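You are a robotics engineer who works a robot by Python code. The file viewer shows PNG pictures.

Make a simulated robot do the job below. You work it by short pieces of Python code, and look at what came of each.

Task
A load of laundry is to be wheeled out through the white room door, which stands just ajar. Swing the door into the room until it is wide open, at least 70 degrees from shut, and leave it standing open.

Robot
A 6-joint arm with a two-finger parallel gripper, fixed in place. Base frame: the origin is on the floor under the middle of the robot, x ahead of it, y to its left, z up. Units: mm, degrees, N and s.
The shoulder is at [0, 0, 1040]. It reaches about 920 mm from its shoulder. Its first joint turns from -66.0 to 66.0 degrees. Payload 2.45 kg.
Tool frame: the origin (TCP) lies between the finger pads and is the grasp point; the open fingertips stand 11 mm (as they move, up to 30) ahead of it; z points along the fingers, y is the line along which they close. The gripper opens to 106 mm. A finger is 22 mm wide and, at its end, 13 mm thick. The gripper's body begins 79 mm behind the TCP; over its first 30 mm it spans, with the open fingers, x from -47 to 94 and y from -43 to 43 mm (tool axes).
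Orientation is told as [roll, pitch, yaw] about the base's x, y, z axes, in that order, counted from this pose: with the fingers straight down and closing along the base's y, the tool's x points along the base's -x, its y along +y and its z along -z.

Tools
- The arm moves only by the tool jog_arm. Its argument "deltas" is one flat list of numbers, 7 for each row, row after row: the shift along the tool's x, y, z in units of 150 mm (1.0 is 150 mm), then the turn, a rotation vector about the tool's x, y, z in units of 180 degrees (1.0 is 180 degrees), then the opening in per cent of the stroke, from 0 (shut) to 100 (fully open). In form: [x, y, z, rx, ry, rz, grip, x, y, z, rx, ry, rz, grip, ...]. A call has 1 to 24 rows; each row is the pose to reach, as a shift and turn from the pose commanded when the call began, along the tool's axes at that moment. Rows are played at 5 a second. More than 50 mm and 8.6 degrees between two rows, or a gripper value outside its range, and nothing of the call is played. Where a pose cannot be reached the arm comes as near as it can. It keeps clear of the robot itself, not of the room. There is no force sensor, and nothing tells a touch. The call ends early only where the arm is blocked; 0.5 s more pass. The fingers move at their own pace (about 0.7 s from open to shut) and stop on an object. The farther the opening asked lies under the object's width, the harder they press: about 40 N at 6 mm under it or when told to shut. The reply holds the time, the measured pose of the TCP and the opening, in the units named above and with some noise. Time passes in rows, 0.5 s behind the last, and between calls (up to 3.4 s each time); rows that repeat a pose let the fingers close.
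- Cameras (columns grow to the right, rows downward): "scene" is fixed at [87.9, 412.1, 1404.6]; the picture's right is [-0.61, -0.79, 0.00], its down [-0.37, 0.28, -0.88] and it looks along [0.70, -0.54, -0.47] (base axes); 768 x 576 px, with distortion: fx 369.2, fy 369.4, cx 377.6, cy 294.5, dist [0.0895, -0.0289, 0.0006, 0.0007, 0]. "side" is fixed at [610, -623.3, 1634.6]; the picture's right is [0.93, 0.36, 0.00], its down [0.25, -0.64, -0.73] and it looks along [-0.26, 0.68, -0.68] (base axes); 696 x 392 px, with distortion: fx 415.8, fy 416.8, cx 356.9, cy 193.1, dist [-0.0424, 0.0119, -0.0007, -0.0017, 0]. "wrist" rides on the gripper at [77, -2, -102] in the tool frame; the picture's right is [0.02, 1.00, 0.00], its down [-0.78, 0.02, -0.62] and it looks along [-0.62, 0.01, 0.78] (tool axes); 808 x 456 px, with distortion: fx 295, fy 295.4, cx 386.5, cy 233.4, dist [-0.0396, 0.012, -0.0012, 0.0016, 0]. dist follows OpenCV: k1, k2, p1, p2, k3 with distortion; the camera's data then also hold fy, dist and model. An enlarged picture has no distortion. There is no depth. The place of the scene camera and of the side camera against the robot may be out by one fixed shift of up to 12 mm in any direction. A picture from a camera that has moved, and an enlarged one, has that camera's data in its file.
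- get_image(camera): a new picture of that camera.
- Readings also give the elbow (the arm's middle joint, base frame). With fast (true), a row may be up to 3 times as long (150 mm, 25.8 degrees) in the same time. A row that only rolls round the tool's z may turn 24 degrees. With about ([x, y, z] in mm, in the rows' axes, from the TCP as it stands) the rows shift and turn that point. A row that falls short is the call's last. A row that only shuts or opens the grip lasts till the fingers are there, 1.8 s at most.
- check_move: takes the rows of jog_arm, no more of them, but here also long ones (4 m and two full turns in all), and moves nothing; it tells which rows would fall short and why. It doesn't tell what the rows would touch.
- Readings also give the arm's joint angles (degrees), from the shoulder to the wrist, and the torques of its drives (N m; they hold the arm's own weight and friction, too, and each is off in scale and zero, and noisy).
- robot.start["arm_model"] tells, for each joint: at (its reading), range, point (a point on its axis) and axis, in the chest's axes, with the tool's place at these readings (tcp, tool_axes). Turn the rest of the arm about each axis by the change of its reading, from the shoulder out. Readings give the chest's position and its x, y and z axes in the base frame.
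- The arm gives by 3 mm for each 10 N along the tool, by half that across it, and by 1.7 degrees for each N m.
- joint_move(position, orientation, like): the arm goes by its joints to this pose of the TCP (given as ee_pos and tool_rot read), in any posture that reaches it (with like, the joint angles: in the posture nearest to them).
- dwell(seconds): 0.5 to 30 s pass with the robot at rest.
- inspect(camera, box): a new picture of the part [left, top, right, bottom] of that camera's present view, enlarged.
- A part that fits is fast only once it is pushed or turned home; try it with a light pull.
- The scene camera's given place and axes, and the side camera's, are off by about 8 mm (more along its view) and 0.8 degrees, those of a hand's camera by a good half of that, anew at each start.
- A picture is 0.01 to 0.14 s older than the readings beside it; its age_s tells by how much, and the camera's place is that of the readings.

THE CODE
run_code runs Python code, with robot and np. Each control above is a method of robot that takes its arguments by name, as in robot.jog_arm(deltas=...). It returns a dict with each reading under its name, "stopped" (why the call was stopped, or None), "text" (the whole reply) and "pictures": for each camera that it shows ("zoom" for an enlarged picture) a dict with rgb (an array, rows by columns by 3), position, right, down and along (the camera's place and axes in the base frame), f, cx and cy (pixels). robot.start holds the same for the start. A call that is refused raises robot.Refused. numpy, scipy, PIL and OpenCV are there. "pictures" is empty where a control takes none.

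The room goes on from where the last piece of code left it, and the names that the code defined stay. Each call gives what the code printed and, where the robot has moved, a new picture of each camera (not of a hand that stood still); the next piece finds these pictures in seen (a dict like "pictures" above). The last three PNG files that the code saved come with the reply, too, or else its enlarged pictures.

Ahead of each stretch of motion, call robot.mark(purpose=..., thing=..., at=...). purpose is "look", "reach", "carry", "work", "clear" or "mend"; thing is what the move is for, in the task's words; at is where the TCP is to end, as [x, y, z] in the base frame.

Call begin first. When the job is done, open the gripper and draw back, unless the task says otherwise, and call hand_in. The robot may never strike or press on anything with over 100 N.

Request:
begin()

```text
The code runs in /workdir/runs/start0.
clock: 0.0
ee_pos: [358.6, -13.1, 1188.7]
tool_rot: [0.0, 0.0, -0.1]
width: 105.8
joint angles: [2.0, -4.1, 0.0, 77.2, 0.0, 90.0, -2.1]
joint torques: [0.07, -8.81, 0.07, -8.67, 0.01, 0.05, 0.1]
elbow: [-19.9, 0.7, 1348.6]
chest position: [-0.3, 0.4, 1039.8]
chest axes: [[1.0, 0.0002, 0.0], [-0.0002, 1.0, 0.0], [0.0, 0.0, 1.0]]
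at 0 s; pictures: scene, wrist, side
```

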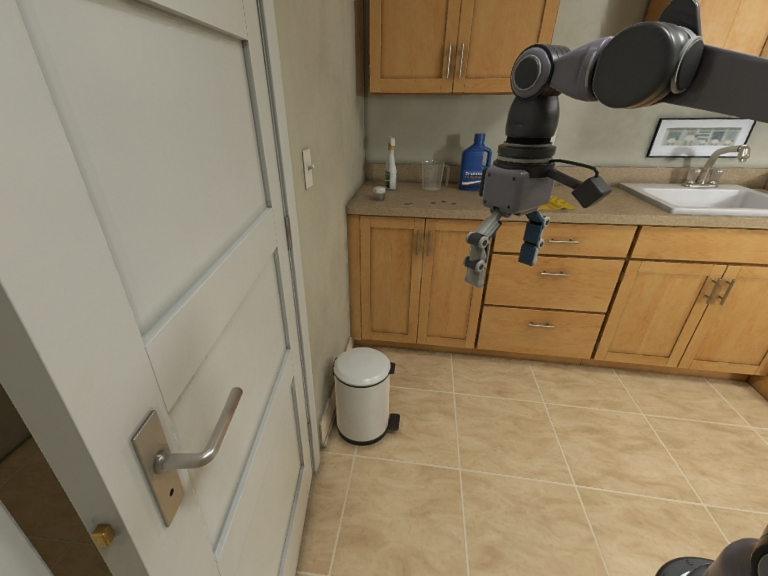

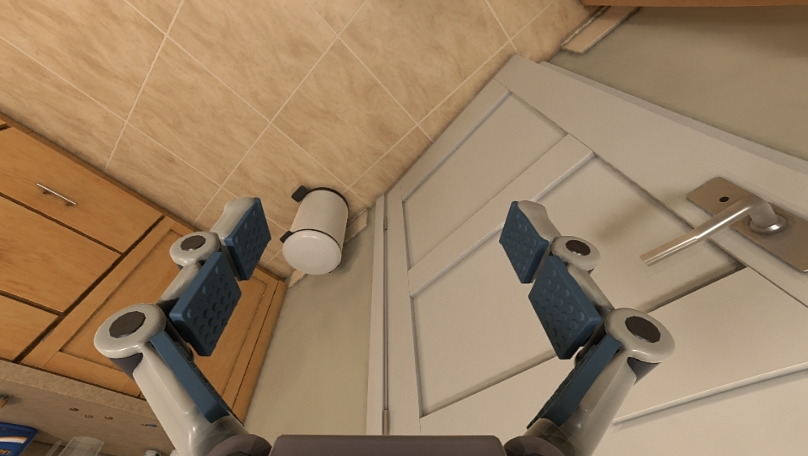

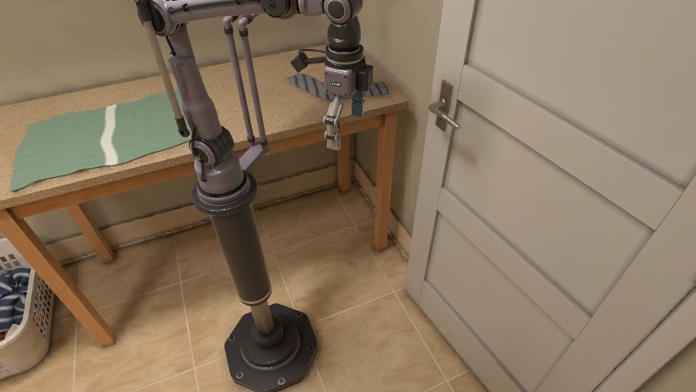

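```python
import pprint
s=robot.start
for k,v in s.items():
    if k!='pictures': pprint.pprint((k,v))
for c,p in s['pictures'].items():
    print(c,{k:(v if k!='rgb' else v.shape) for k,v in p.items()})
from PIL import Image
z=robot.inspect(camera='scene',box=[60,360,300,576])
print({k:(v if k!='rgb' else v.shape) for k,v in z['pictures']['zoom'].items()})
z1=z['pictures']['zoom']
z2=robot.inspect(camera='side',box=[390,50,510,150])['pictures']['zoom']
z3=robot.inspect(camera='wrist',box=[620,150,808,300])['pictures']['zoom']
```

```text
('stopped', None)
('text',
 'clock: 0.0\n'
 'ee_pos: [358.6, -13.1, 1188.7]\n'
 'tool_rot: [0.0, 0.0, -0.1]\n'
 'width: 105.8\n'
 'joint angles: [2.0, -4.1, 0.0, 77.2, 0.0, 90.0, -2.1]\n'
 'joint torques: [0.07, -8.81, 0.07, -8.67, 0.01, 0.05, 0.1]\n'
 'elbow: [-19.9, 0.7, 1348.6]\n'
 'chest position: [-0.3, 0.4, 1039.8]\n'
 'chest axes: [[1.0, 0.0002, 0.0], [-0.0002, 1.0, 0.0], [0.0, 0.0, 1.0]]')
('clock', 0.0)
('ee_pos', [358.6, -13.1, 1188.7])
('tool_rot', [0.0, 0.0, -0.1])
('width', 105.8)
('joint angles', [2.0, -4.1, 0.0, 77.2, 0.0, 90.0, -2.1])
('joint torques', [0.07, -8.81, 0.07, -8.67, 0.01, 0.05, 0.1])
('elbow', [-19.9, 0.7, 1348.6])
('chest position', [-0.3, 0.4, 1039.8])
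('chest axes', [[1.0, 0.0002, 0.0], [-0.0002, 1.0, 0.0], [0.0, 0.0, 1.0]])
('arm_model',
 {'at': [2.05, -4.1, 0.0, 77.2, 0.04, 89.95, -2.07],
  'axis': [[0.0, 0.0, -1.0],
           [0.0, 0.0, 0.0],
           [0.0, 0.0, 0.0],
           [0.0, 0.0, 0.0],
           [0.9994, -0.0357, 0.0],
           [0.0357, 0.9994, 0.0008],
           [0.0009, 0.0007, -1.0]],
  'point': [[0.0, 0.0, -115.0],
            [0.0, 0.0, 0.0],
            [-6.7, 0.2, 93.4],
            [-22.3, 0.8, 311.2],
            [258.4, -9.2, 375.0],
            [358.3, -12.8, 375.0],
            [358.4, -12.8, 311.0]],
  'range': [[-64.0, 64.0],
            [-52.0, 84.0],
            [0.0, 0.0],
            [28.0, 167.0],
            [-164.0, 164.0],
            [-115.0, 115.0],
            [-172.0, 172.0]],
  'slides': [False, False, False, False, False, False, False],
  'tcp': [358.5, -12.6, 149.0],
  'tool_axes': [[-1.0, -0.0004, -0.0009],
                [-0.0004, 1.0, 0.0007],
                [0.0009, 0.0007, -1.0]]})
scene {'position': array([  87.9,  412.1, 1404.6]), 'right': array([-0.6102, -0.7922,  0.    ]), 'down': array([-0.3696,  0.2847, -0.8845]), 'along': array([ 0.7007, -0.5398, -0.4665]), 'f': 369.2, 'cx': 377.6, 'cy': 294.5, 'fy': 369.4, 'dist': array([ 0.0895, -0.0289,  0.0006,  0.0007,  0.    ]), 'model': 'radial', 'age_s': 0.024, 'rgb': (576, 768, 3)}
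wrist {'position': array([ 280.4,  -14.9, 1290.8]), 'right': array([-2.130e-02,  9.998e-01,  2.000e-04]), 'down': array([0.7821, 0.0166, 0.6229]), 'along': array([ 0.6227,  0.0135, -0.7823]), 'f': 295.0, 'cx': 386.5, 'cy': 233.4, 'fy': 295.4, 'dist': array([-0.0396,  0.012 , -0.0012,  0.0016,  0.    ]), 'model': 'radial', 'age_s': 0.015, 'rgb': (456, 808, 3)}
side {'position': array([ 610. , -623.3, 1634.6]), 'right': array([0.9334, 0.3589, 0.    ]), 'down': array([ 0.2455, -0.6385, -0.7294]), 'along': array([-0.2618,  0.6808, -0.6841]), 'f': 415.8, 'cx': 356.9, 'cy': 193.1, 'fy': 416.8, 'dist': array([-0.0424,  0.0119, -0.0007, -0.0017,  0.    ]), 'model': 'radial', 'age_s': 0.069, 'rgb': (392, 696, 3)}
{'position': array([  87.9,  412.1, 1404.6]), 'right': array([-0.6102, -0.7922,  0.    ]), 'down': array([-0.3696,  0.2847, -0.8845]), 'along': array([ 0.7007, -0.5398, -0.4665]), 'f': 1025.2, 'cx': 908.6, 'cy': -173.3, 'age_s': 0.024, 'rgb': (576, 768, 3)}
at 0 s; pictures: 002_zoom.png, 003_zoom.png, 004_zoom.png
```

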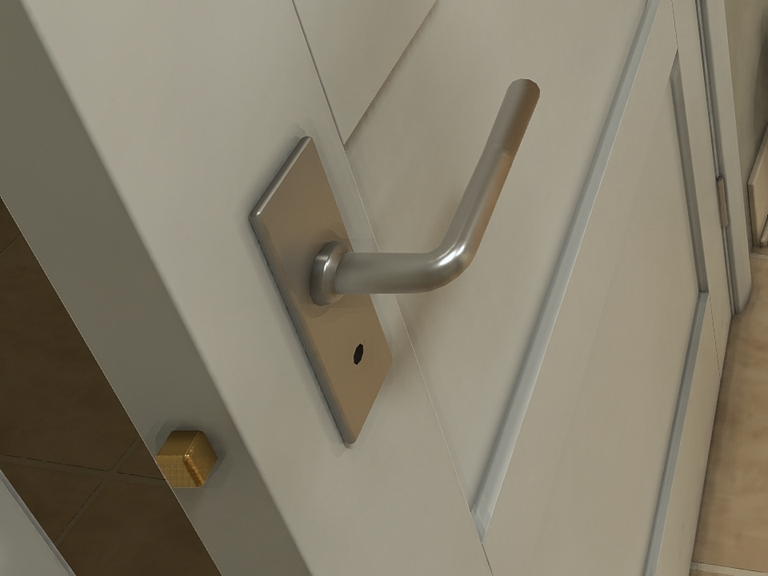

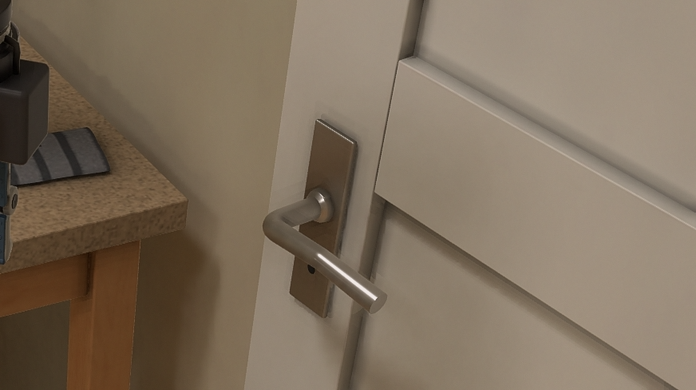

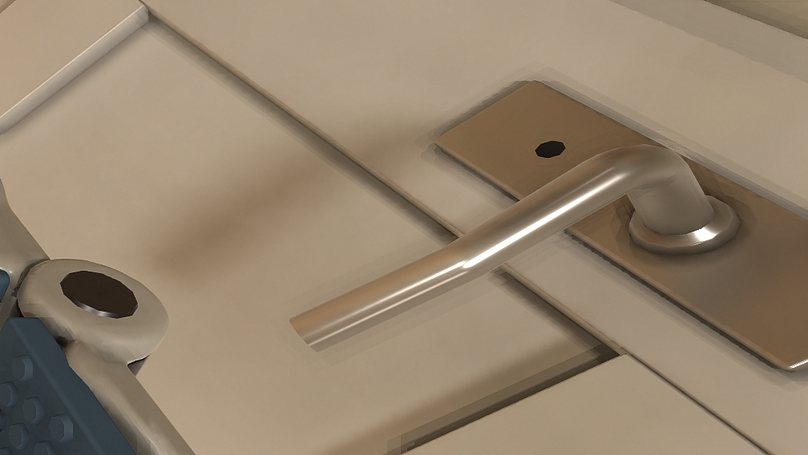

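```python
import cv2
np.set_printoptions(precision=1,suppress=True)
P0=robot.start['pictures']
def ray(c,uv):
    K=np.array([[c['f'],0,c['cx']],[0,c.get('fy',c['f']),c['cy']],[0,0,1]])
    d=np.array(c.get('dist',np.zeros(5)),float)
    n=cv2.undistortPointsIter(np.array([[uv]],float),K,d,None,None,(3,100,1e-9))[0,0]
    v=n[0]*c['right']+n[1]*c['down']+c['along']
    return np.array(c['position'],float),v/np.linalg.norm(v)
def tri(*obs):
    A=np.zeros((3,3));b=np.zeros(3);rs=[ray(c,uv) for c,uv in obs]
    for o,v in rs:
        M=np.eye(3)-np.outer(v,v);A+=M;b+=M@o
    p=np.linalg.solve(A,b)
    return p,np.array([np.linalg.norm(np.cross(p-o,v)) for o,v in rs])
def onz(c,uv,z=0):
    o,v=ray(c,uv);return o+v*(z-o[2])/v[2]
def proj(c,p):
    p=np.atleast_2d(p)-c['position']
    q=np.stack([p@c['right'],p@c['down'],p@c['along']],1)
    K=np.array([[c['f'],0,c['cx']],[0,c.get('fy',c['f']),c['cy']],[0,0,1]])
    return cv2.projectPoints(q,np.zeros(3),np.zeros(3),K,np.array(c.get('dist',np.zeros(5)),float))[0][:,0]
print('tip',tri((z1,(526,88)),(z2,(378,303)),(z3,(303,335))))
print('key',tri((z1,(358,354)),(z2,(311,268)),(z3,(550,149))))
print('elbow',tri((z1,(452,268)),(z2,(275,225)),(z3,(640,165))))
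print('rose',tri((z1,(328,273)),(z2,(318,205)),(z3,(682,222))))
print('plate bottom free',tri((z1,(349,445)),(z2,(290,292)),(z3,(532,82))))
print('plate bottom hinge',tri((z1,(392,363)),(z2,(323,317)),(z3,(436,143))))
print('plate top hinge',tri((z1,(309,138)),(z2,(355,143)),(z3,(795,369))))
print('door foot free',tri((P0['wrist'],(515,54)),(P0['side'],(406,290))), onz(P0['wrist'],(515,54),8),onz(P0['side'],(406,290),8))
z4=robot.inspect(camera='scene',box=[230,330,410,500])['pictures']['zoom']
z5=robot.inspect(camera='wrist',box=[320,150,480,290])['pictures']['zoom']
z6=robot.inspect(camera='wrist',box=[330,330,480,450])['pictures']['zoom']
```

```text
tip (array([ 534.2,  317.9, 1025. ]), array([7.4, 5.8, 3.7]))
key (array([471.8, 425.2, 972.7]), array([6.9, 5.6, 3.4]))
elbow (array([ 444.7,  383.5, 1027.4]), array([3.8, 4.6, 4.2]))
rose (array([ 470. ,  424.3, 1027.2]), array([7.5, 6.1, 3. ]))
plate bottom free (array([457.5, 439.6, 938.1]), array([7.1, 5.4, 2.8]))
plate bottom hinge (array([488.3, 414.6, 939.2]), array([6. , 5.6, 2.9]))
plate top hinge (array([ 488.1,  415.2, 1085.7]), array([6.2, 5.8, 3.5]))
door foot free (array([428.1, 483.5, -13.2]), array([1.3, 1.3])) [424.7 474.5   8. ] [431.4 470.3   8. ]
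at 0 s; pictures: 005_zoom.png, 006_zoom.png, 007_zoom.png
```

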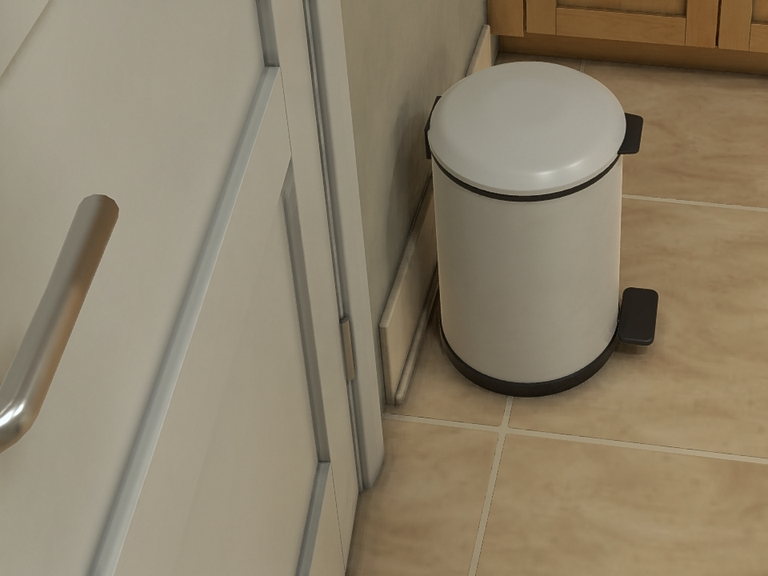

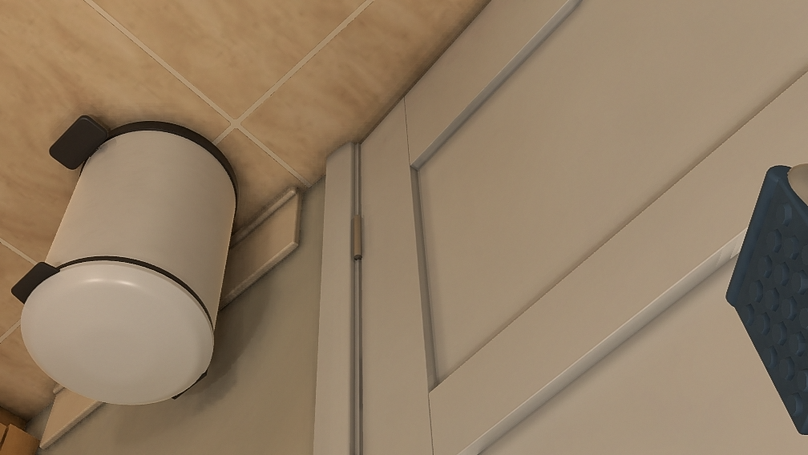

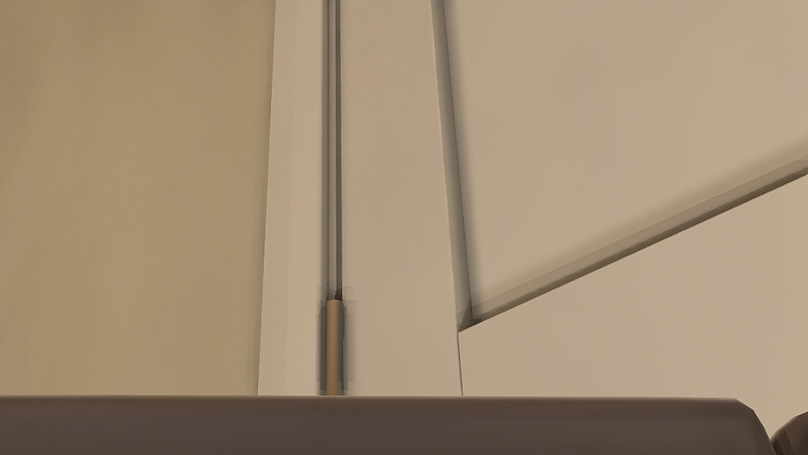

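```python
print('hinge low top',tri((z4,(345,319)),(z5,(357,258))))
print('hinge low bot',tri((z4,(351,380)),(z5,(356,215))))
print('tile x',tri((z4,(504,430)),(z5,(235,124))),onz(z4,(504,430)),onz(z5,(235,124)))
print('casing foot',tri((z4,(368,489)),(z5,(352,143))),onz(z4,(368,489)),onz(z5,(352,143)))
print('skirt corner',tri((z4,(382,324)),(z5,(298,246))))
z7=robot.inspect(camera='scene',box=[220,160,360,300])['pictures']['zoom']
z8=robot.inspect(camera='side',box=[480,220,696,392])['pictures']['zoom']
z9=robot.inspect(camera='wrist',box=[460,0,680,130])['pictures']['zoom']
```

```text
hinge low top (array([1031.8,   -0.8,  333.3]), array([8.5, 8.5]))
hinge low bot (array([1035.6,   -1.8,  234.8]), array([9.5, 9.5]))
tile x (array([1005.5, -182.3,   47.9]), array([9.2, 9.2])) [1048.8 -202.2    0. ] [1022.9 -191.1    0. ]
casing foot (array([1036.7,   -8.1,   45.3]), array([9.8, 9.8])) [1080.2  -20.7    0. ] [1052.8  -10.7    0. ]
skirt corner (array([1115.6,  -83.9,  200.1]), array([9.1, 9.1]))
at 0 s; pictures: 008_zoom.png, 009_zoom.png, 010_zoom.png
```

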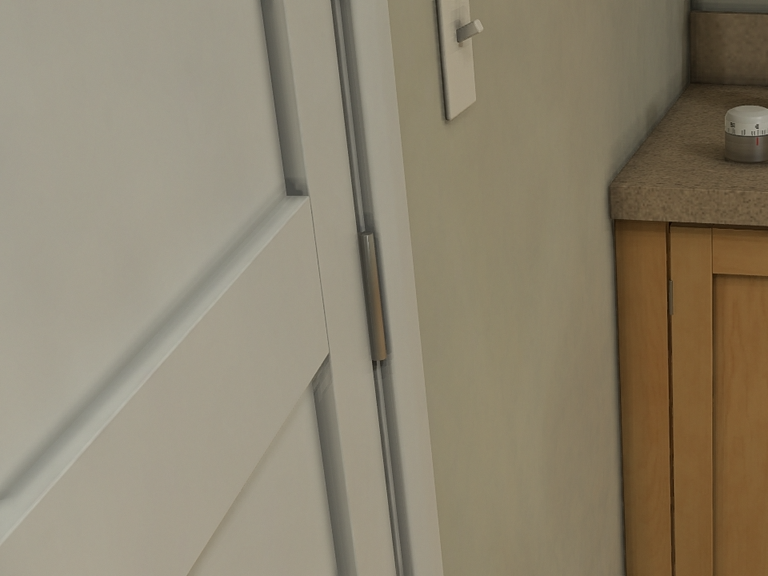

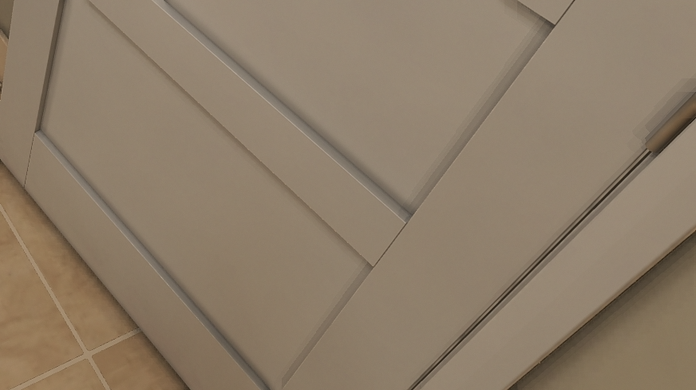

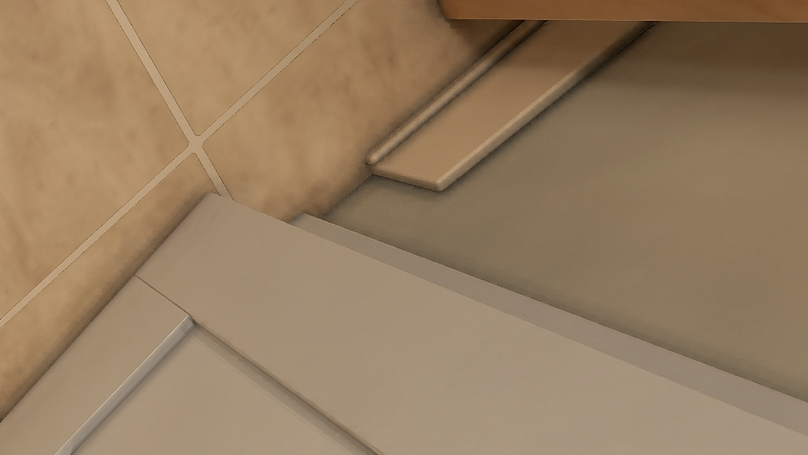

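```python
from scipy.optimize import least_squares
from scipy.spatial.transform import Rotation as Rot
S,W,D=P0['scene'],P0['wrist'],P0['side']
camof={id(z1):0,id(z4):0,id(z7):0,id(S):0,id(z3):1,id(z5):1,id(z6):1,id(z9):1,id(W):1,id(z2):2,id(z8):2,id(D):2}
pts={
'tip':[(z1,(526,88)),(z2,(378,303)),(z3,(303,335))],
'key':[(z1,(358,354)),(z2,(311,268)),(z3,(550,149))],
'pbf':[(z1,(349,445)),(z2,(290,292)),(z3,(532,82))],
'pbh':[(z1,(392,363)),(z2,(323,317)),(z3,(436,143))],
'pth':[(z1,(309,138)),(z2,(355,143)),(z3,(795,369))],
'ptf':[(z1,(254,216)),(z2,(317,120))],
'hmb':[(z7,(380,360)),(z6,(335,300)),(z8,(650,150))],
'hlt':[(z4,(345,319)),(z5,(357,258))],
'hlb':[(z4,(351,380)),(z5,(356,215))],
'mrbh':[(z7,(329,353)),(z6,(458,332)),(z8,(555,24))],
'lrbh':[(z4,(290,158)),(z5,(429,391)),(z8,(373,266))],
'lrth':[(z4,(279,67)),(z8,(407,222))],
'brth':[(z4,(330,463)),(z5,(411,166))],
'brtf':[(z8,(35,133)),(z9,(190,316))],
'brbf':[(z8,(25,188)),(z9,(136,275))],
'mrbf':[(z1,(344,149)),(z2,(375,191)),(z3,(624,355))],
'foot':[(z9,(207,193)),(D,(406,290))],
't1':[(z4,(504,430)),(z5,(235,124))],
't2':[(z8,(88,355)),(W,(417,123))],
't3':[(z9,(195,146)),(D,(394,291))],
't4':[(S,(460,469)),(W,(271,122))],
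't5':[(S,(574,485)),(W,(166,34))],
'skirt':[(z4,(382,324)),(z5,(298,246))],
}
names=list(pts)
for n in names: print(n,*tri(*pts[n]))
def adj(c,x):
    k=camof[id(c)];R=Rot.from_rotvec(np.radians(x[6*k+3:6*k+6])).as_matrix()
    d=dict(c);d['position']=c['position']+x[6*k:6*k+3]+(x[18:21] if k!=1 else 0)
    for a in('right','down','along'):d[a]=R@c[a]
    return d
def res(x):
    r=[]
    for k,(sp,sr) in enumerate([(5,.5),(2.5,.3),(5,.5)]):
        r+=list(x[6*k:6*k+3]/sp)+list(x[6*k+3:6*k+6]/sr)
    r+=list(x[18:21]/5)
    X=dict(zip(names,x[21:].reshape(-1,3)))
    for n in names:
        for c,uv in pts[n]:
            s=2.5 if 'dist' not in c else 1.0
            r+=list((proj(adj(c,x),X[n])[0]-uv)/s)
        if n[0]=='t' and n[1].isdigit(): r.append(X[n][2]/1)
    for a,b in [('hmb','hlt'),('hmb','hlb'),('mrbh','lrbh'),('mrbh','brth'),('mrbf','brtf'),('brtf','brbf')]:
        r+=list((X[a]-X[b])[:2]/1.5)
    for a,b in [('mrbh','mrbf'),('brth','brtf')]: r.append((X[a]-X[b])[2]/1.5)
    return np.array(r)
x0=np.r_[np.zeros(21),np.concatenate([tri(*pts[n])[0] for n in names])]
sol=least_squares(res,x0,loss='soft_l1')
print(sol.cost,sol.x[:21])
X=dict(zip(names,sol.x[21:].reshape(-1,3)))
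for n in names: print(n,X[n],[np.round(proj(adj(c,sol.x),X[n])[0]-uv,1) for c,uv in pts[n]])
```

```text
tip [ 534.2  317.9 1025. ] [7.4 5.8 3.7]
key [471.8 425.2 972.7] [6.9 5.6 3.4]
pbf [457.5 439.6 938.1] [7.1 5.4 2.8]
pbh [488.3 414.6 939.2] [6.  5.6 2.9]
pth [ 488.1  415.2 1085.7] [6.2 5.8 3.5]
ptf [ 458.8  438.7 1084.5] [5.9 5.9]
hmb [1038.4   -3.8 1014.5] [10.5  5.5  9.2]
hlt [1031.8   -0.8  333.3] [8.5 8.5]
hlb [1035.6   -1.8  234.8] [9.5 9.5]
mrbh [ 956.8   64.8 1060.6] [9.3 4.5 7.3]
lrbh [958.4  64.8 634.2] [10.8  5.7  7. ]
lrth [959.5  62.2 737.8] [8. 8.]
brth [952.9  68.  238. ] [8.6 8.6]
brtf [509.2 410.1 200.1] [1. 1.]
brbf [508.9 411.9   5.2] [0.1 0.1]
mrbf [ 509.5  404.3 1057.1] [5.2 5.  2.3]
foot [428.6 474.5  -1.2] [2.5 2.5]
t1 [1005.5 -182.3   47.9] [9.2 9.2]
t2 [697.2 127.1   1.5] [2.1 2.1]
t3 [382.1 441.5  13.8] [0.2 0.2]
t4 [ 688.4 -480.4   64.2] [7.6 7.6]
t5 [ 385.6 -789.2   59.3] [9.4 9.4]
skirt [1115.6  -83.9  200.1] [9.1 9.1]
8.901476294965004 [-1.8  1.5 -2.   0.1  0.8  0.  -0.  -0.4 -1.2  0.1 -0.  -0.1  2.   0.1
  6.6 -0.2  0.1 -0.1  0.2  1.6  2.3]
tip [ 534.4  322.5 1021.7] [array([0.9, 1.7]), array([0. , 0.2]), array([0.2, 1.6])]
key [471.5 430.8 969.4] [array([0.6, 0.8]), array([ 0.2, -0.2]), array([0.1, 0.8])]
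pbf [457.6 445.7 933.8] [array([0.9, 0.5]), array([1.6, 1.2]), array([0.9, 0.3])]
pbh [488.  420.3 935.5] [array([-0.7, -1.3]), array([ 0.3, -0.1]), array([-0.2, -1.9])]
pth [ 487.7  420.3 1084. ] [array([-0.4,  0.3]), array([-1.8, -1.7]), array([-0.7,  0.4])]
ptf [ 457.2  445.  1082.8] [array([0.4, 0.4]), array([ 0.7, -0.6])]
hmb [1042.2   -1.6 1008.6] [array([-0.3,  0.4]), array([-2.2, -0.6]), array([ 0.7, -1.7])]
hlt [1042.2   -1.8  304.2] [array([-0.5, -0.4]), array([ 0.2, -0.6])]
hlb [1042.3   -1.8  207.4] [array([ 0.3, -0.3]), array([ 1.2, -0.4])]
mrbh [ 960.8   67.7 1054.9] [array([-1. ,  0.3]), array([ 0.3, -0.2]), array([0.2, 0.7])]
lrbh [960.9  67.9 623.9] [array([ 0.8, -0.1]), array([0.1, 0.1]), array([-0. ,  0.1])]
lrth [961.4  67.8 725.6] [array([-0.1, -0.1]), array([-0.1,  0.1])]
brth [961.   67.9 206.6] [array([ 0.2, -0.3]), array([-0.4, -1. ])]
brtf [509.5 409.6 206.5] [array([ 0. , -1.1]), array([-0.3,  0.2])]
brbf [509.2 409.9  12.7] [array([-0.4, -0.6]), array([-1.4,  1. ])]
mrbf [ 509.9  409.3 1054.5] [array([-0.9, -2.8]), array([-0.3,  0.8]), array([ 0.5, -1.7])]
foot [428.3 476.1  -2.1] [array([0.6, 0.8]), array([-0.7,  0.3])]
t1 [1020.9 -190.6    0. ] [array([-0.7, -0.1]), array([-0.6, -0.6])]
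t2 [698.1 128.5  -0. ] [array([-1.4,  0.2]), array([0.2, 0.5])]
t3 [383.5 449.1   0. ] [array([ 0.6, -0.5]), array([0.3, 0.8])]
t4 [ 701. -507.    0.] [array([-0.3,  0.4]), array([-0.5,  0.1])]
t5 [ 383.2 -828.5    0. ] [array([1. , 0.2]), array([0.3, 0.7])]
skirt [1129.6  -87.6  163.9] [array([-0.4, -0.5]), array([-0.1, -0.8])]
at 0 s; pictures: none, as the robot has not moved
```

```python
a1=robot.inspect(camera='side',box=[120,0,420,230])['pictures']['zoom']
a2=robot.inspect(camera='scene',box=[440,0,768,300])['pictures']['zoom']
a3=robot.inspect(camera='side',box=[270,0,410,160])['pictures']['zoom']
r=robot.check_move(deltas=[0,0,0.5,0,0,0,100]);print(r)
r=robot.check_move(deltas=[1.4,0,0.8,0,0,0,100]);print(r['text'])
```

```text
{'stopped': None, 'text': 'every row is in reach', 'every row is in reach': '', 'pictures': {}}
every row is in reach
at 0 s; pictures: scene, wrist, side, 011_zoom.png, 012_zoom.png, 013_zoom.png
```

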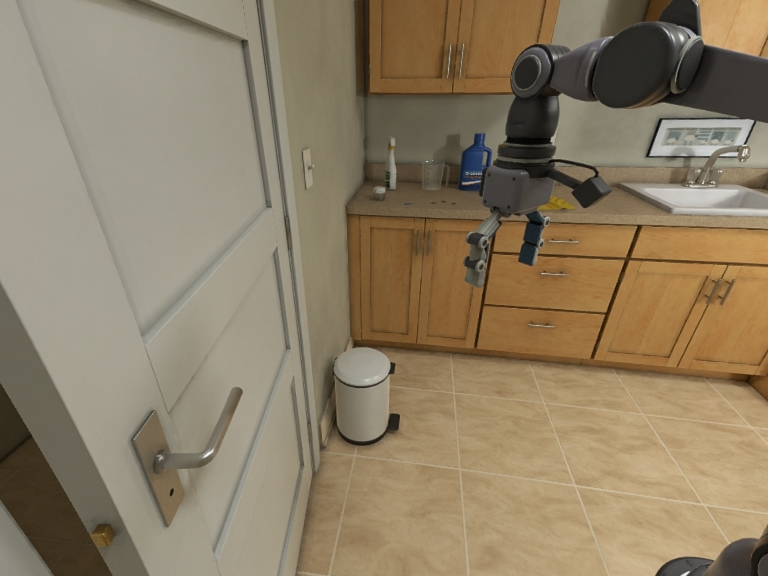

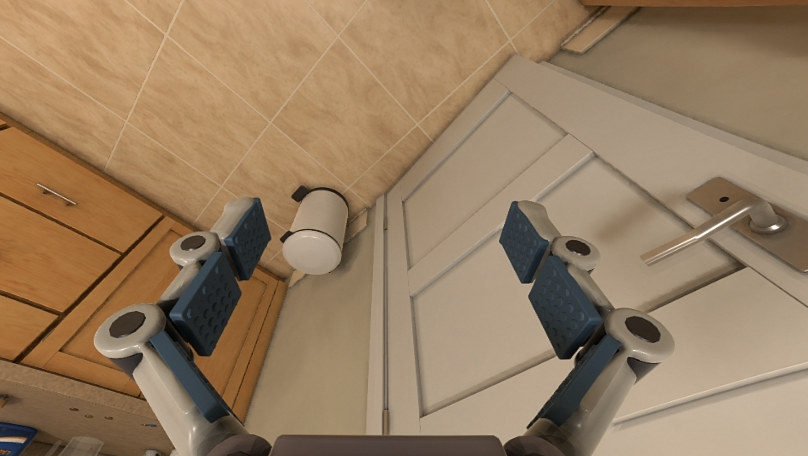

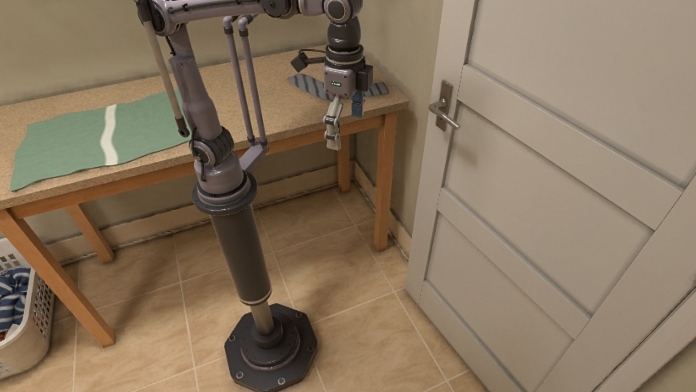

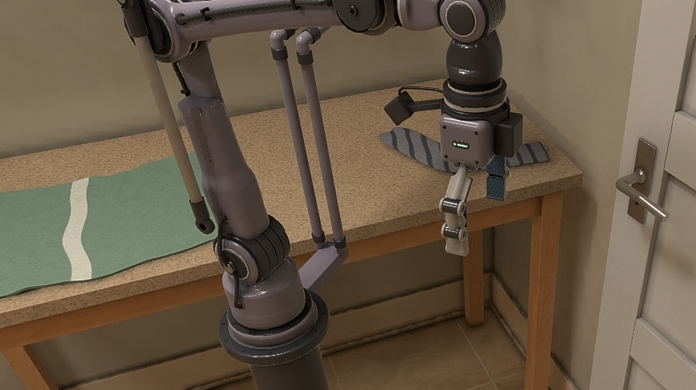

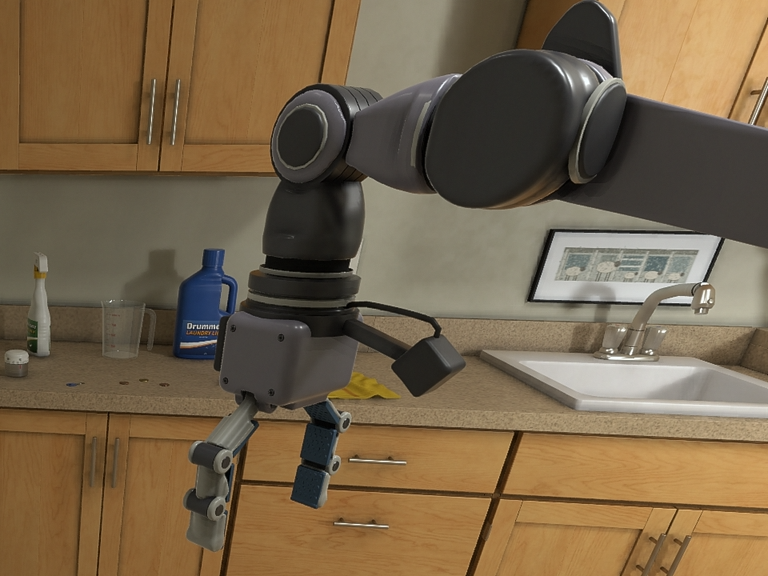

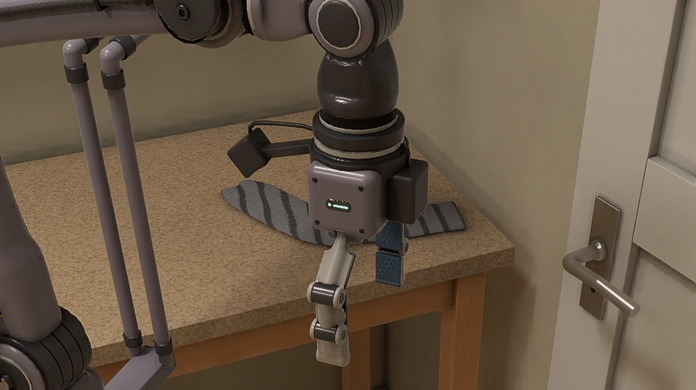

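```python
H=np.array([1042.2,-1.8,0]);PHI0=142.9;SHUT=134.9
R0=np.diag([-1.,1,-1])
def rpy2R(r): return Rot.from_euler('xyz',r,degrees=True).as_matrix()@R0
def R2rpy(R): return Rot.from_matrix(R@R0.T).as_euler('xyz',degrees=True)
def Dm(phi): return Rot.from_euler('z',phi,degrees=True).as_matrix()
def todoor(p,phi=PHI0): return Dm(phi).T@(np.array(p)-H)
for n in ['tip','key','pbf','pbh','pth','ptf','foot','mrbf','brtf','brth']: print(n,todoor(X[n]))
def triA(*obs): return tri(*[(adj(c,sol.x),uv) for c,uv in obs])
print('elbow',todoor(triA((z1,(452,268)),(z2,(275,225)),(z3,(640,165)))[0]))
print('rose',todoor(triA((z1,(328,273)),(z2,(318,205)),(z3,(682,222)))[0]))
camof[id(a1)]=2;camof[id(a2)]=0;camof[id(a3)]=2
def ony(c,uv,y):
    o,v=ray(adj(c,sol.x),uv);return o+v*(y-o[1])/v[1]
for nm,uv in [('rod1 top',(278,40)),('rod1 bot',(320,243)),('rod2 top',(303,40)),('rod2 bot',(340,245)),('bracket',(340,258))]: print(nm,ony(a1,uv,-5))
cur_p=np.array(robot.start['ee_pos']);cur_R=rpy2R(robot.start['tool_rot'])
def rows(poses,p0=None,Rr=None):
    p0=cur_p if p0 is None else p0;Rr=cur_R if Rr is None else Rr
    out=[]
    for p,R,g in poses:
        out+=list(Rr.T@(p-p0)/150)+list(Rot.from_matrix(Rr.T@R).as_rotvec()/np.pi)+[g]
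    return [float(v) for v in out]
def gR(psi,beta,flip=1):
    # door frame (u,n,z); psi: angle of hand from the lever's line, beta: 0 from the side, 90 from above
    psi,beta=np.radians([psi,beta])
    m=np.array([0,np.cos(beta),np.sin(beta)]);a=-(np.cos(psi)*np.array([1,0,0])+np.sin(psi)*m)
    y=np.array([0,-np.sin(beta),np.cos(beta)])*flip
    return np.stack([np.cross(y,a),y,a],1)
def wpose(pd,Rd,phi): return H+Dm(phi)@np.array(pd,float),Dm(phi)@Rd
for psi,beta in [(30,0),(45,0),(60,0),(45,30),(45,45),(45,60),(60,45),(60,60),(75,60),(35,60),(90,60)]:
  for flip in(1,-1):
    Rd=gR(psi,beta,flip);pd=[680,48,1022]
    phis=list(np.arange(143,216,6))
    ps=[(*wpose(pd,Rd,f),50) for f in phis]
    try: t=robot.check_move(deltas=rows(ps))['text']
    except robot.Refused as e: t=str(e)
    print(psi,beta,flip,'x',Rd[:,0].round(2).tolist(),'|',t[:600])
```

```text
tip [ 600.7   47.7 1021.7]
key [716.2  -0.8 969.4]
pbf [736.2  -4.2 933.8]
pbh [696.6  -2.3 935.5]
pth [ 696.8   -2.2 1084. ]
ptf [ 736.1   -3.5 1082.8]
foot [778.  -10.9  -2.1]
mrbf [ 672.5   -6.8 1054.5]
brtf [673.   -6.8 206.5]
brth [106.8  -6.6 206.6]
elbow [ 712.4   49.2 1024.9]
rose [ 716.8    1.  1024.4]
rod1 top [ 126.5   -5.  1358.8]
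rod1 bot [ 124.    -5.  1091.1]
rod2 top [ 158.4   -5.  1363.1]
rod2 bot [ 155.3   -5.  1096.1]
bracket [ 151.3   -5.  1073.5]
30 0 1 x [0.5, -0.87, -0.0] | would fall short: row 1, 2, 3, 4, 5, 6, 7, 8, 9, 10, 11, 12, 13 (row 1: joint 6 at its end (1 is at the shoulder); short by 19.0 mm and 8.0 degrees; no clear posture reaches the last pose from here; it does with the tool turned by [0.0, 0.0, -30.0] degrees about the base axes)
30 0 -1 x [-0.5, 0.87, 0.0] | would fall short: row 3, 4, 5, 6, 7, 8, 9, 10, 11, 12, 13 (row 3: joint 3 at its end (1 is at the shoulder); short by 35.0 mm and 3.0 degrees; no clear posture reaches the last pose from here; it does with the tool turned by [0.0, 0.0, -30.0] degrees about the base axes)
45 0 1 x [0.71, -0.71, -0.0] | would fall short: row 1, 2, 3, 4, 5, 6, 7, 8, 9, 10, 11, 12, 13 (row 1: joint 6 at its end (1 is at the shoulder); short by 20.0 mm and 6.0 degrees; no clear posture reaches the last pose from here)
45 0 -1 x [-0.71, 0.71, 0.0] | would fall short: row 3, 4, 5, 6, 7, 8, 9, 10, 11, 12, 13 (row 3: joint 3 at its end (1 is at the shoulder); short by 69.0 mm and 6.0 degrees; no clear posture reaches the last pose from here)
60 0 1 x [0.87, -0.5, -0.0] | would fall short: row 1, 2, 3, 4, 5, 6, 7, 8, 9, 10, 11, 12, 13 (row 1: joint 6 at its end (1 is at the shoulder); short by 11.0 mm and 3.0 degrees; no clear posture reaches the last pose from here)
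60 0 -1 x [-0.87, 0.5, 0.0] | would fall short: row 2, 3, 4, 5, 6, 7, 8, 9, 10, 11, 12, 13 (row 2: joint 3 at its end (1 is at the shoulder); short by 21.0 mm and 2.0 degrees; no clear posture reaches the last pose from here)
45 30 1 x [0.71, -0.61, -0.35] | would fall short: row 11, 12, 13 (row 11: joint 5 at its end (1 is at the shoulder); short by 23.0 mm and 2.0 degrees; no clear posture reaches the last pose from here)
45 30 -1 x [-0.71, 0.61, 0.35] | would fall short: row 6, 7, 8, 9, 10, 11, 12, 13 (row 6: joint 6 at its end (1 is at the shoulder); short by 58.0 mm and 5.0 degrees; no clear posture reaches the last pose from here)
45 45 1 x [0.71, -0.5, -0.5] | would fall short: row 13 (row 13: joint 5 at its end (1 is at the shoulder); short by 56.0 mm and 5.0 degrees; no clear posture reaches the last pose from here)
45 45 -1 x [-0.71, 0.5, 0.5] | would fall short: row 6, 7, 8, 9, 10, 11, 13 (row 6: joint 6 at its end (1 is at the shoulder); short by 36.0 mm and 3.0 degrees; no clear posture reaches the last pose from here)
45 60 1 x [0.71, -0.35, -0.61] | would fall short: row 13 (row 13: the arm is stretched; short by 32.0 mm and 3.0 degrees; no clear posture reaches the last pose from here; it does with the tool turned by [-23.0, -4.0, -18.0] degrees about the base axes)
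45 60 -1 x [-0.71, 0.35, 0.61] | would fall short: row 6, 7, 8, 9, 10, 13 (row 6: joint 6 at its end (1 is at the shoulder); short by 13.0 mm and 1.0 degrees; no clear posture reaches the last pose from here; it does with the tool turned by [-6.0, -18.0, -24.0] degrees about the base axes)
60 45 1 x [0.87, -0.35, -0.35] | would fall short: row 11, 12, 13 (row 11: joint 5 at its end (1 is at the shoulder); short by 13.0 mm and 2.0 degrees; no clear posture reaches the last pose from here)
60 45 -1 x [-0.87, 0.35, 0.35] | would fall short: row 6, 7, 8, 9, 10, 11, 12, 13 (row 6: joint 6 at its end (1 is at the shoulder); short by 62.0 mm and 5.0 degrees; no clear posture reaches the last pose from here)
60 60 1 x [0.87, -0.25, -0.43] | would fall short: row 13 (row 13: the arm is stretched; short by 58.0 mm and 5.0 degrees; no clear posture reaches the last pose from here)
60 60 -1 x [-0.87, 0.25, 0.43] | would fall short: row 6, 7, 8, 9, 13 (row 6: joint 6 at its end (1 is at the shoulder); short by 33.0 mm and 3.0 degrees; no clear posture reaches the last pose from here)
75 60 1 x [0.97, -0.13, -0.22] | would fall short: row 12, 13 (row 12: joint 5 at its end (1 is at the shoulder); short by 12.0 mm and 1.0 degrees; no clear posture reaches the last pose from here)
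75 60 -1 x [-0.97, 0.13, 0.22] | would fall short: row 6, 7, 8, 12, 13 (row 6: joint 6 at its end (1 is at the shoulder); short by 47.0 mm and 4.0 degrees; no clear posture reaches the last pose from here)
35 60 1 x [0.57, -0.41, -0.71] | would fall short: row 13 (row 13: the arm is stretched; short by 16.0 mm and 1.0 degrees; no clear posture reaches the last pose from here; it does with the tool turned by [-21.0, 0.0, -21.0] degrees about the base axes)
35 60 -1 x [-0.57, 0.41, 0.71] | would fall short: row 7, 8, 9, 10, 13 (row 7: joint 6 at its end (1 is at the shoulder); short by 72.0 mm and 6.0 degrees; no clear posture reaches the last pose from here; it does with the tool turned by [-4.0, -15.0, -26.0] degrees about the base axes)
90 60 1 x [1.0, -0.0, -0.0] | would fall short: row 12, 13 (row 12: joint 5 at its end (1 is at the shoulder); short by 37.0 mm and 4.0 degrees; no clear posture reaches the last pose from here)
90 60 -1 x [-1.0, 0.0, 0.0] | would fall short: row 6, 7, 8, 12, 13 (row 6: joint 6 at its end (1 is at the shoulder); short by 56.0 mm and 5.0 degrees; no clear posture reaches the last pose from here)
at 0 s; pictures: scene, wrist, side
```

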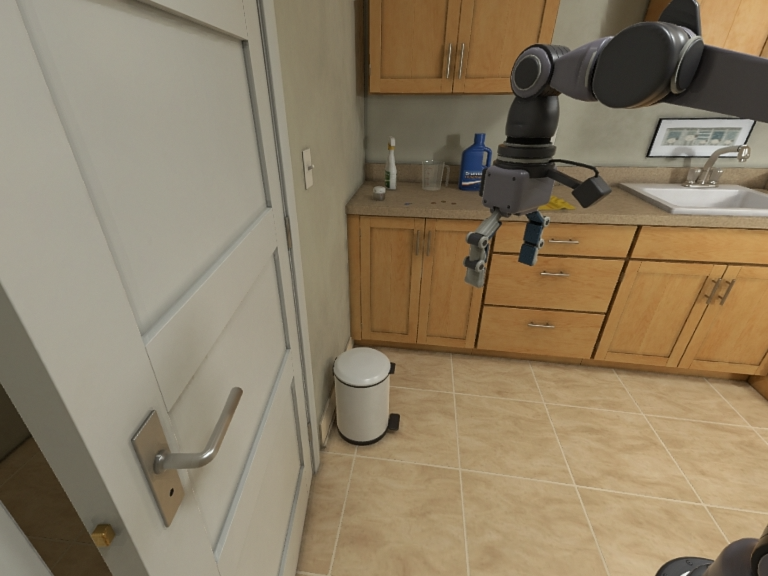

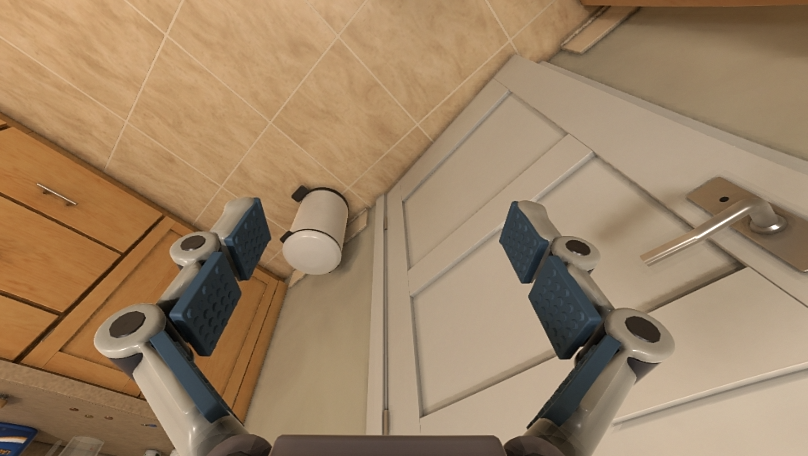

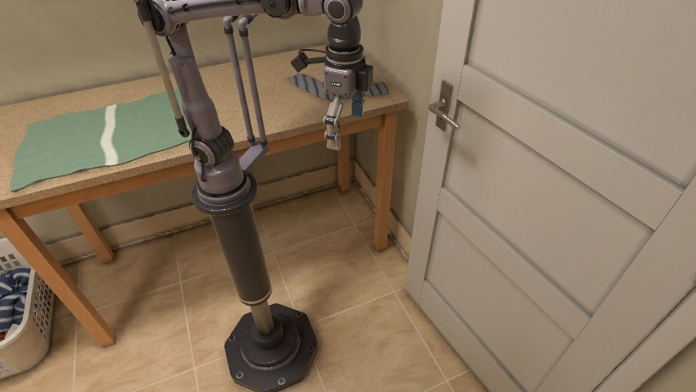

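```python
def onax(c,uv,k,val):
    o,v=ray(adj(c,sol.x),uv);return o+v*(val-o[k])/v[k]
print('pivot cap side',onax(a3,(183,12),2,1415),onax(a3,(183,12),0,258))
print('wrist cap side',onax(a3,(340,25),2,1415),onax(a3,(340,25),0,358))
print('wrist cap scene',onax(a2,(303,135),0,359))
print('pivot oval scene',onax(a2,(497,130),0,260),' small cap',onax(a2,(603,130),0,260), onax(a2,(603,130),1,30))
# fingers in the tool frame from the wrist camera
def tool_ray(uv):
    o,v=ray(W,uv);return cur_R.T@(o-cur_p),cur_R.T@v
for nm,uv,x in [('R tip inner near',(514,201),11),('R tip outer',(543,205),11),('R pad1 end',(550,243),11),('R knuckle1',(577,247),13),('R kn1 outer',(599,255),12),('R knuckle2',(642,328),14),('R kn2 outer',(675,340),13),('R pad2 start',(552,255),11),('R pad2 end',(603,318),11),
   ('L tip inner',(259,198),11),('L tip outer',(226,203),11),('L knuckle1',(193,243),13),('L knuckle2',(127,323),14),('L kn2 outer',(95,340),13)]:
    o,v=tool_ray(uv);print(nm,o+v*(x-o[0])/v[0])
b1=robot.inspect(camera='side',box=[220,0,380,60])['pictures']['zoom']
b2=robot.inspect(camera='scene',box=[450,130,620,300])['pictures']['zoom']
b3=robot.inspect(camera='scene',box=[0,380,200,576])['pictures']['zoom']
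```

```text
pivot cap side [ 247.6  -41.8 1415. ] [ 258.   -58.3 1421.5]
wrist cap side [ 351.2  -27.3 1415. ] [ 358.   -42.9 1421. ]
wrist cap scene [ 359.     6.6 1420.2]
pivot oval scene [ 260.     6.  1420.2]  small cap [ 260.  -122.2 1423.7] [ 210.8   30.  1418.4]
R tip inner near [11.  55.1  6.5]
R tip outer [11.  66.8  3.7]
R pad1 end [ 11.   58.7 -21.6]
R knuckle1 [ 13.   65.7 -25.9]
R kn1 outer [ 12.   72.5 -28.8]
R knuckle2 [ 14.   65.7 -59. ]
R kn2 outer [ 13.   73.1 -61.8]
R pad2 start [ 11.   56.6 -28. ]
R pad2 end [ 11.   59.8 -53.8]
L tip inner [ 11.  -54.8   4.9]
L tip outer [ 11.  -67.3   0.6]
L knuckle1 [ 13.  -66.  -27.4]
L knuckle2 [ 14.  -66.1 -59.7]
L kn2 outer [ 13.  -71.6 -64. ]
at 0 s; pictures: 040_zoom.png, 041_zoom.png, 042_zoom.png
```

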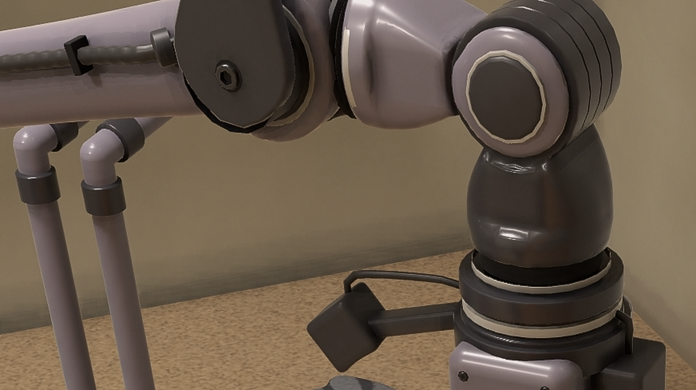

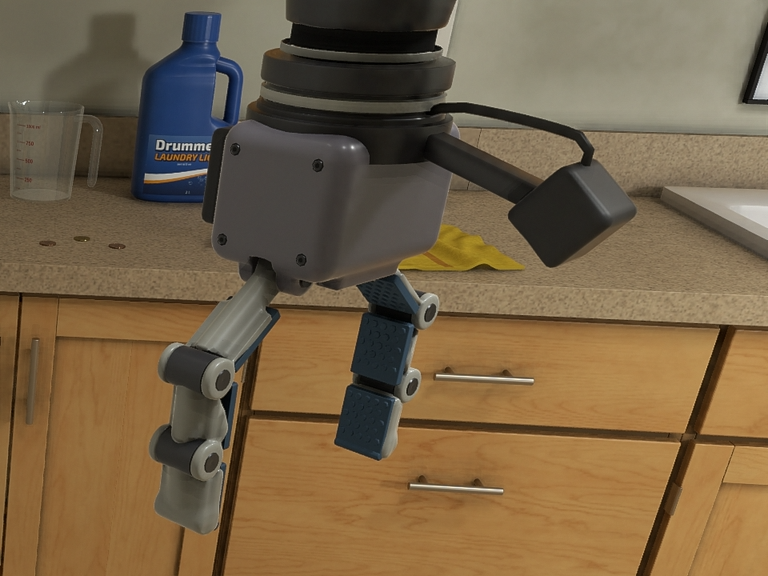

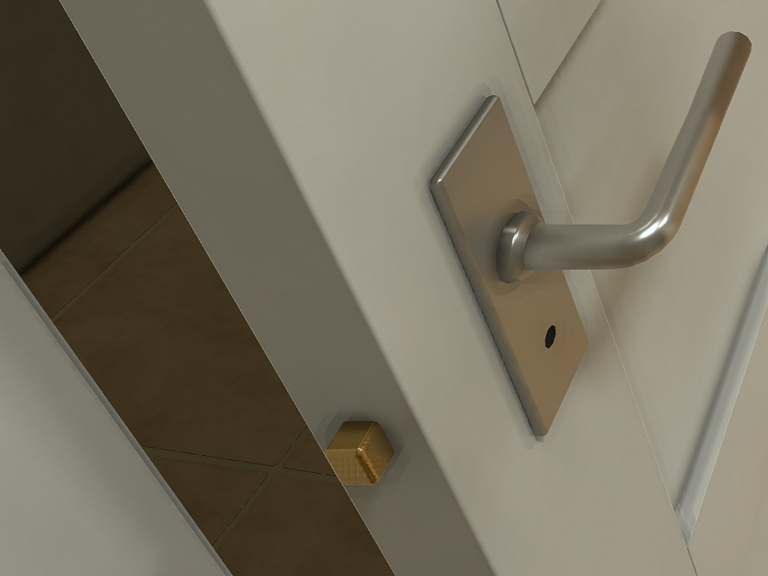

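```python
camof[id(b3)]=0
# lever centre line: pairs of rays, cut with planes of constant u
def onu(c,uv,k,val):
    o,v=ray(adj(c,sol.x),uv);o=todoor(o);v=Dm(PHI0).T@v
    return o+v*(val-o[k])/v[k]
for c,uvs in [(z1,[(524,92),(498,152),(470,220),(400,273)]),(z2,[(378,303),(340,274),(300,244),(295,213)]),(z3,[(305,334),(400,290),(470,255),(560,204)])]:
    print([onu(c,uv,2,1023.5).round(1).tolist() for uv in uvs])
print('latch',onu(b3,(350,450),2,1030),onu(b3,(350,450),0,790))
print('door edge',onu(b3,(300,190),1,-6.7),onu(b3,(450,485),1,-6.7),'back',onu(b3,(175,200),0,778))
def ik(p,R):
    w=p-226*R[:,2];b=np.arctan2(w[1],w[0]);r=np.hypot(w[0],w[1])-100;z=w[2]-1040
    d=np.hypot(r,z);L1,L2=312,288
    if d>L1+L2: return None
    el=np.arctan2(z,r)+np.arccos((L1*L1+d*d-L2*L2)/(2*L1*d))
    e=L1*np.array([np.cos(el),np.sin(el)]);q2=90-np.degrees(el);q4=np.degrees(np.arctan2(r-e[0],z-e[1]))
    Rl=Dm(np.degrees(b)).T@R;a=Rl[:,2]
    q6=np.degrees(np.arccos(a[0]));q5=np.degrees(np.arctan2(a[1],-a[2]))
    Rw=Rot.from_euler('x',q5,degrees=True).as_matrix()@Rot.from_euler('y',q6-90,degrees=True).as_matrix()@R0
    M=Rw.T@Rl;q7=np.degrees(np.arctan2(M[1,0],M[0,0]))
    rad=np.array([np.cos(b),np.sin(b),0]);up=np.array([0,0,1.])
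    return dict(q=np.array([-np.degrees(b),q2,q4,q5,q6,q7]),d=d,w=w,piv=w-100*rad,elb=e[0]*rad+(1040+e[1])*up,rad=rad)
print(ik(cur_p,cur_R))
def box(P,lo,hi):
    q=np.maximum(np.array(lo)-P,P-np.array(hi));return np.linalg.norm(np.maximum(q,0),axis=1)+np.minimum(q.max(1),0)
def seg(P,a,b):
    a,b=np.array(a,float),np.array(b,float);t=np.clip((P-a)@(b-a)/((b-a)@(b-a)),0,1);return np.linalg.norm(P-a-t[:,None]*(b-a),axis=1)
def sd_door(P): return np.minimum.reduce([box(P,[0,-48,10],[779,-6.7,2050]),box(P,[696,-54,934],[737,-1,1084]),box(P,[779,-38,1012],[792,-16,1036]),box(P,[598,-112,1012],[728,-48,1036])])
def sd_neck(P): return np.minimum(seg(P,[716.5,-2,1024],[716.5,38,1024])-10,np.maximum(seg(P,[716.5,-5,1024],[716.5,6,1024])-17,P[:,1]-7))
def sd_lever(P): return seg(P,[610,48,1023],[708,49,1024])-10
def bpts(lo,hi,n=5): return np.array(np.meshgrid(*[np.linspace(l,h,n) for l,h in zip(lo,hi)])).reshape(3,-1).T
def fingers(w):
    h=w/2;adv=np.sqrt(max(44**2-(h+12-28)**2,0))-np.sqrt(44**2-37**2);adv=min(adv,19)
    out=[]
    for s in(1,-1):
        f=np.r_[bpts([-11,h,-20+adv],[11,h+13,11+adv],6),bpts([-14,h,-70+adv],[14,h+21,-18+adv],8)]
        f[:,1]*=s;out.append(f)
    return np.concatenate(out)
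body=bpts([-33,-43,-140],[33,43,-79],7);body=np.r_[body,bpts([-50,-20,-140],[-30,20,-90]),bpts([66,-20,-134],[108,18,-92])]
def armpts(k):
    lat=np.cross([0,0,1],k['rad']);th=np.linspace(0,2*np.pi,16,endpoint=False)
    ring=np.outer(np.cos(th),k['rad'])+np.outer(np.sin(th),[0,0,1])
    cyl=np.concatenate([k['piv']+44*ring+s*50*lat for s in(-1,1)])
    sp=np.concatenate([np.linspace(k['elb'],k['piv'],12),np.linspace(k['piv'],k['w'],5),np.linspace(k['elb'],[0,0,1040],8)])
    return cyl,sp
def clear(p,R,phi,w):
    k=ik(p,R)
    if k is None: return None
    T=lambda P:(P-H)@Dm(phi)
    cyl,sp=armpts(k);f=T(p+fingers(w)@R.T);b=T(p+body@R.T);wr=T(np.linspace(k['w'],p-140*R[:,2],5))
    return dict(arm=min(sd_door(T(cyl)).min(),sd_door(T(sp)).min()-40,sd_door(wr).min()-43),fd=sd_door(f).min(),fn=sd_neck(f).min(),fl=sd_lever(f).min(),bd=sd_door(b).min(),bn=min(sd_neck(b).min(),sd_lever(b).min()),k=k)
for psi,beta,u in [(35,60,665),(35,65,665),(30,60,660),(30,65,660),(35,70,665),(40,65,672),(40,70,672),(45,70,676),(45,75,676),(40,60,672),(45,60,676)]:
    Rd=gR(psi,beta);pd=[u,48.5,1023.5]
    c=clear(*wpose(pd,Rd,143),143,45);c2=clear(*wpose(pd,Rd,143),143,19)
    s=f"{psi} {beta} {u}: open fd {c['fd']:.0f} fn {c['fn']:.0f} shut fn {c2['fn']:.0f} body {c['bd']:.0f},{c['bn']:.0f} | dmin {min(ik(*wpose(pd,Rd,f))['d'] for f in range(165,185)):.0f}"
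    for f in(209,212,215):
        c=clear(*wpose(pd,Rd,f),f,19)
        s+=f" | {f}: "+('--' if c is None else f"arm {c['arm']:.0f} d {c['k']['d']:.0f} q6 {c['k']['q'][4]:.0f}")
    print(s)
```

```text
[[604.3, 47.7, 1023.5], [646.1, 48.3, 1023.5], [687.1, 49.7, 1023.5], [715.2, 29.9, 1023.5]]
[[599.0, 49.6, 1023.5], [639.6, 47.9, 1023.5], [684.0, 46.6, 1023.5], [718.1, 22.6, 1023.5]]
[[601.8, 51.5, 1023.5], [636.6, 47.1, 1023.5], [660.9, 45.7, 1023.5], [690.9, 47.3, 1023.5]]
latch [ 796.6  -13.1 1030. ] [ 790.   -20.9 1018.6]
door edge [ 777.9   -6.7 1128.8] [777.8  -6.7 976. ] back [ 778.   -44.9 1124.7]
{'q': array([ 2.1, -4.1, 77.3,  0. , 90. , -2. ]), 'd': np.float64(455.4095084711464), 'w': array([ 358.6,  -13.1, 1414.7]), 'piv': array([ 258.7,   -9.4, 1414.7]), 'elb': array([ -22.1,    0.8, 1351.2]), 'rad': array([ 1., -0.,  0.])}
35 60 665: open fd 11 fn 13 shut fn 10 body 24,30 | dmin 128 | 209: arm 33 d 532 q6 102 | 212: arm 27 d 576 q6 104 | 215: --
35 65 665: open fd 11 fn 12 shut fn 9 body 22,29 | dmin 133 | 209: arm 32 d 523 q6 99 | 212: arm 27 d 567 q6 102 | 215: --
30 60 660: open fd 11 fn 12 shut fn 9 body 19,23 | dmin 114 | 209: arm 37 d 521 q6 100 | 212: arm 32 d 565 q6 102 | 215: --
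30 65 660: open fd 10 fn 11 shut fn 8 body 17,22 | dmin 118 | 209: arm 36 d 513 q6 98 | 212: arm 31 d 557 q6 100 | 215: --
35 70 665: open fd 10 fn 10 shut fn 8 body 19,29 | dmin 137 | 209: arm 31 d 514 q6 96 | 212: arm 26 d 558 q6 99 | 215: --
40 65 672: open fd 10 fn 11 shut fn 8 body 27,38 | dmin 146 | 209: arm 29 d 533 q6 101 | 212: arm 23 d 576 q6 103 | 215: --
40 70 672: open fd 9 fn 9 shut fn 7 body 23,37 | dmin 151 | 209: arm 27 d 523 q6 98 | 212: arm 22 d 566 q6 100 | 215: --
45 70 676: open fd 9 fn 8 shut fn 7 body 25,43 | dmin 167 | 209: arm 20 d 532 q6 99 | 212: arm 15 d 574 q6 101 | 215: --
45 75 676: open fd 7 fn 5 shut fn 6 body 21,41 | dmin 171 | 209: arm 19 d 520 q6 95 | 212: arm 14 d 563 q6 98 | 215: --
40 60 672: open fd 11 fn 12 shut fn 8 body 30,38 | dmin 141 | 209: arm 29 d 543 q6 104 | 212: arm 24 d 586 q6 106 | 215: --
45 60 676: open fd 10 fn 12 shut fn 8 body 34,44 | dmin 156 | 209: arm 22 d 553 q6 106 | 212: arm 16 d 596 q6 108 | 215: --
at 0 s; pictures: none, as the robot has not moved
```

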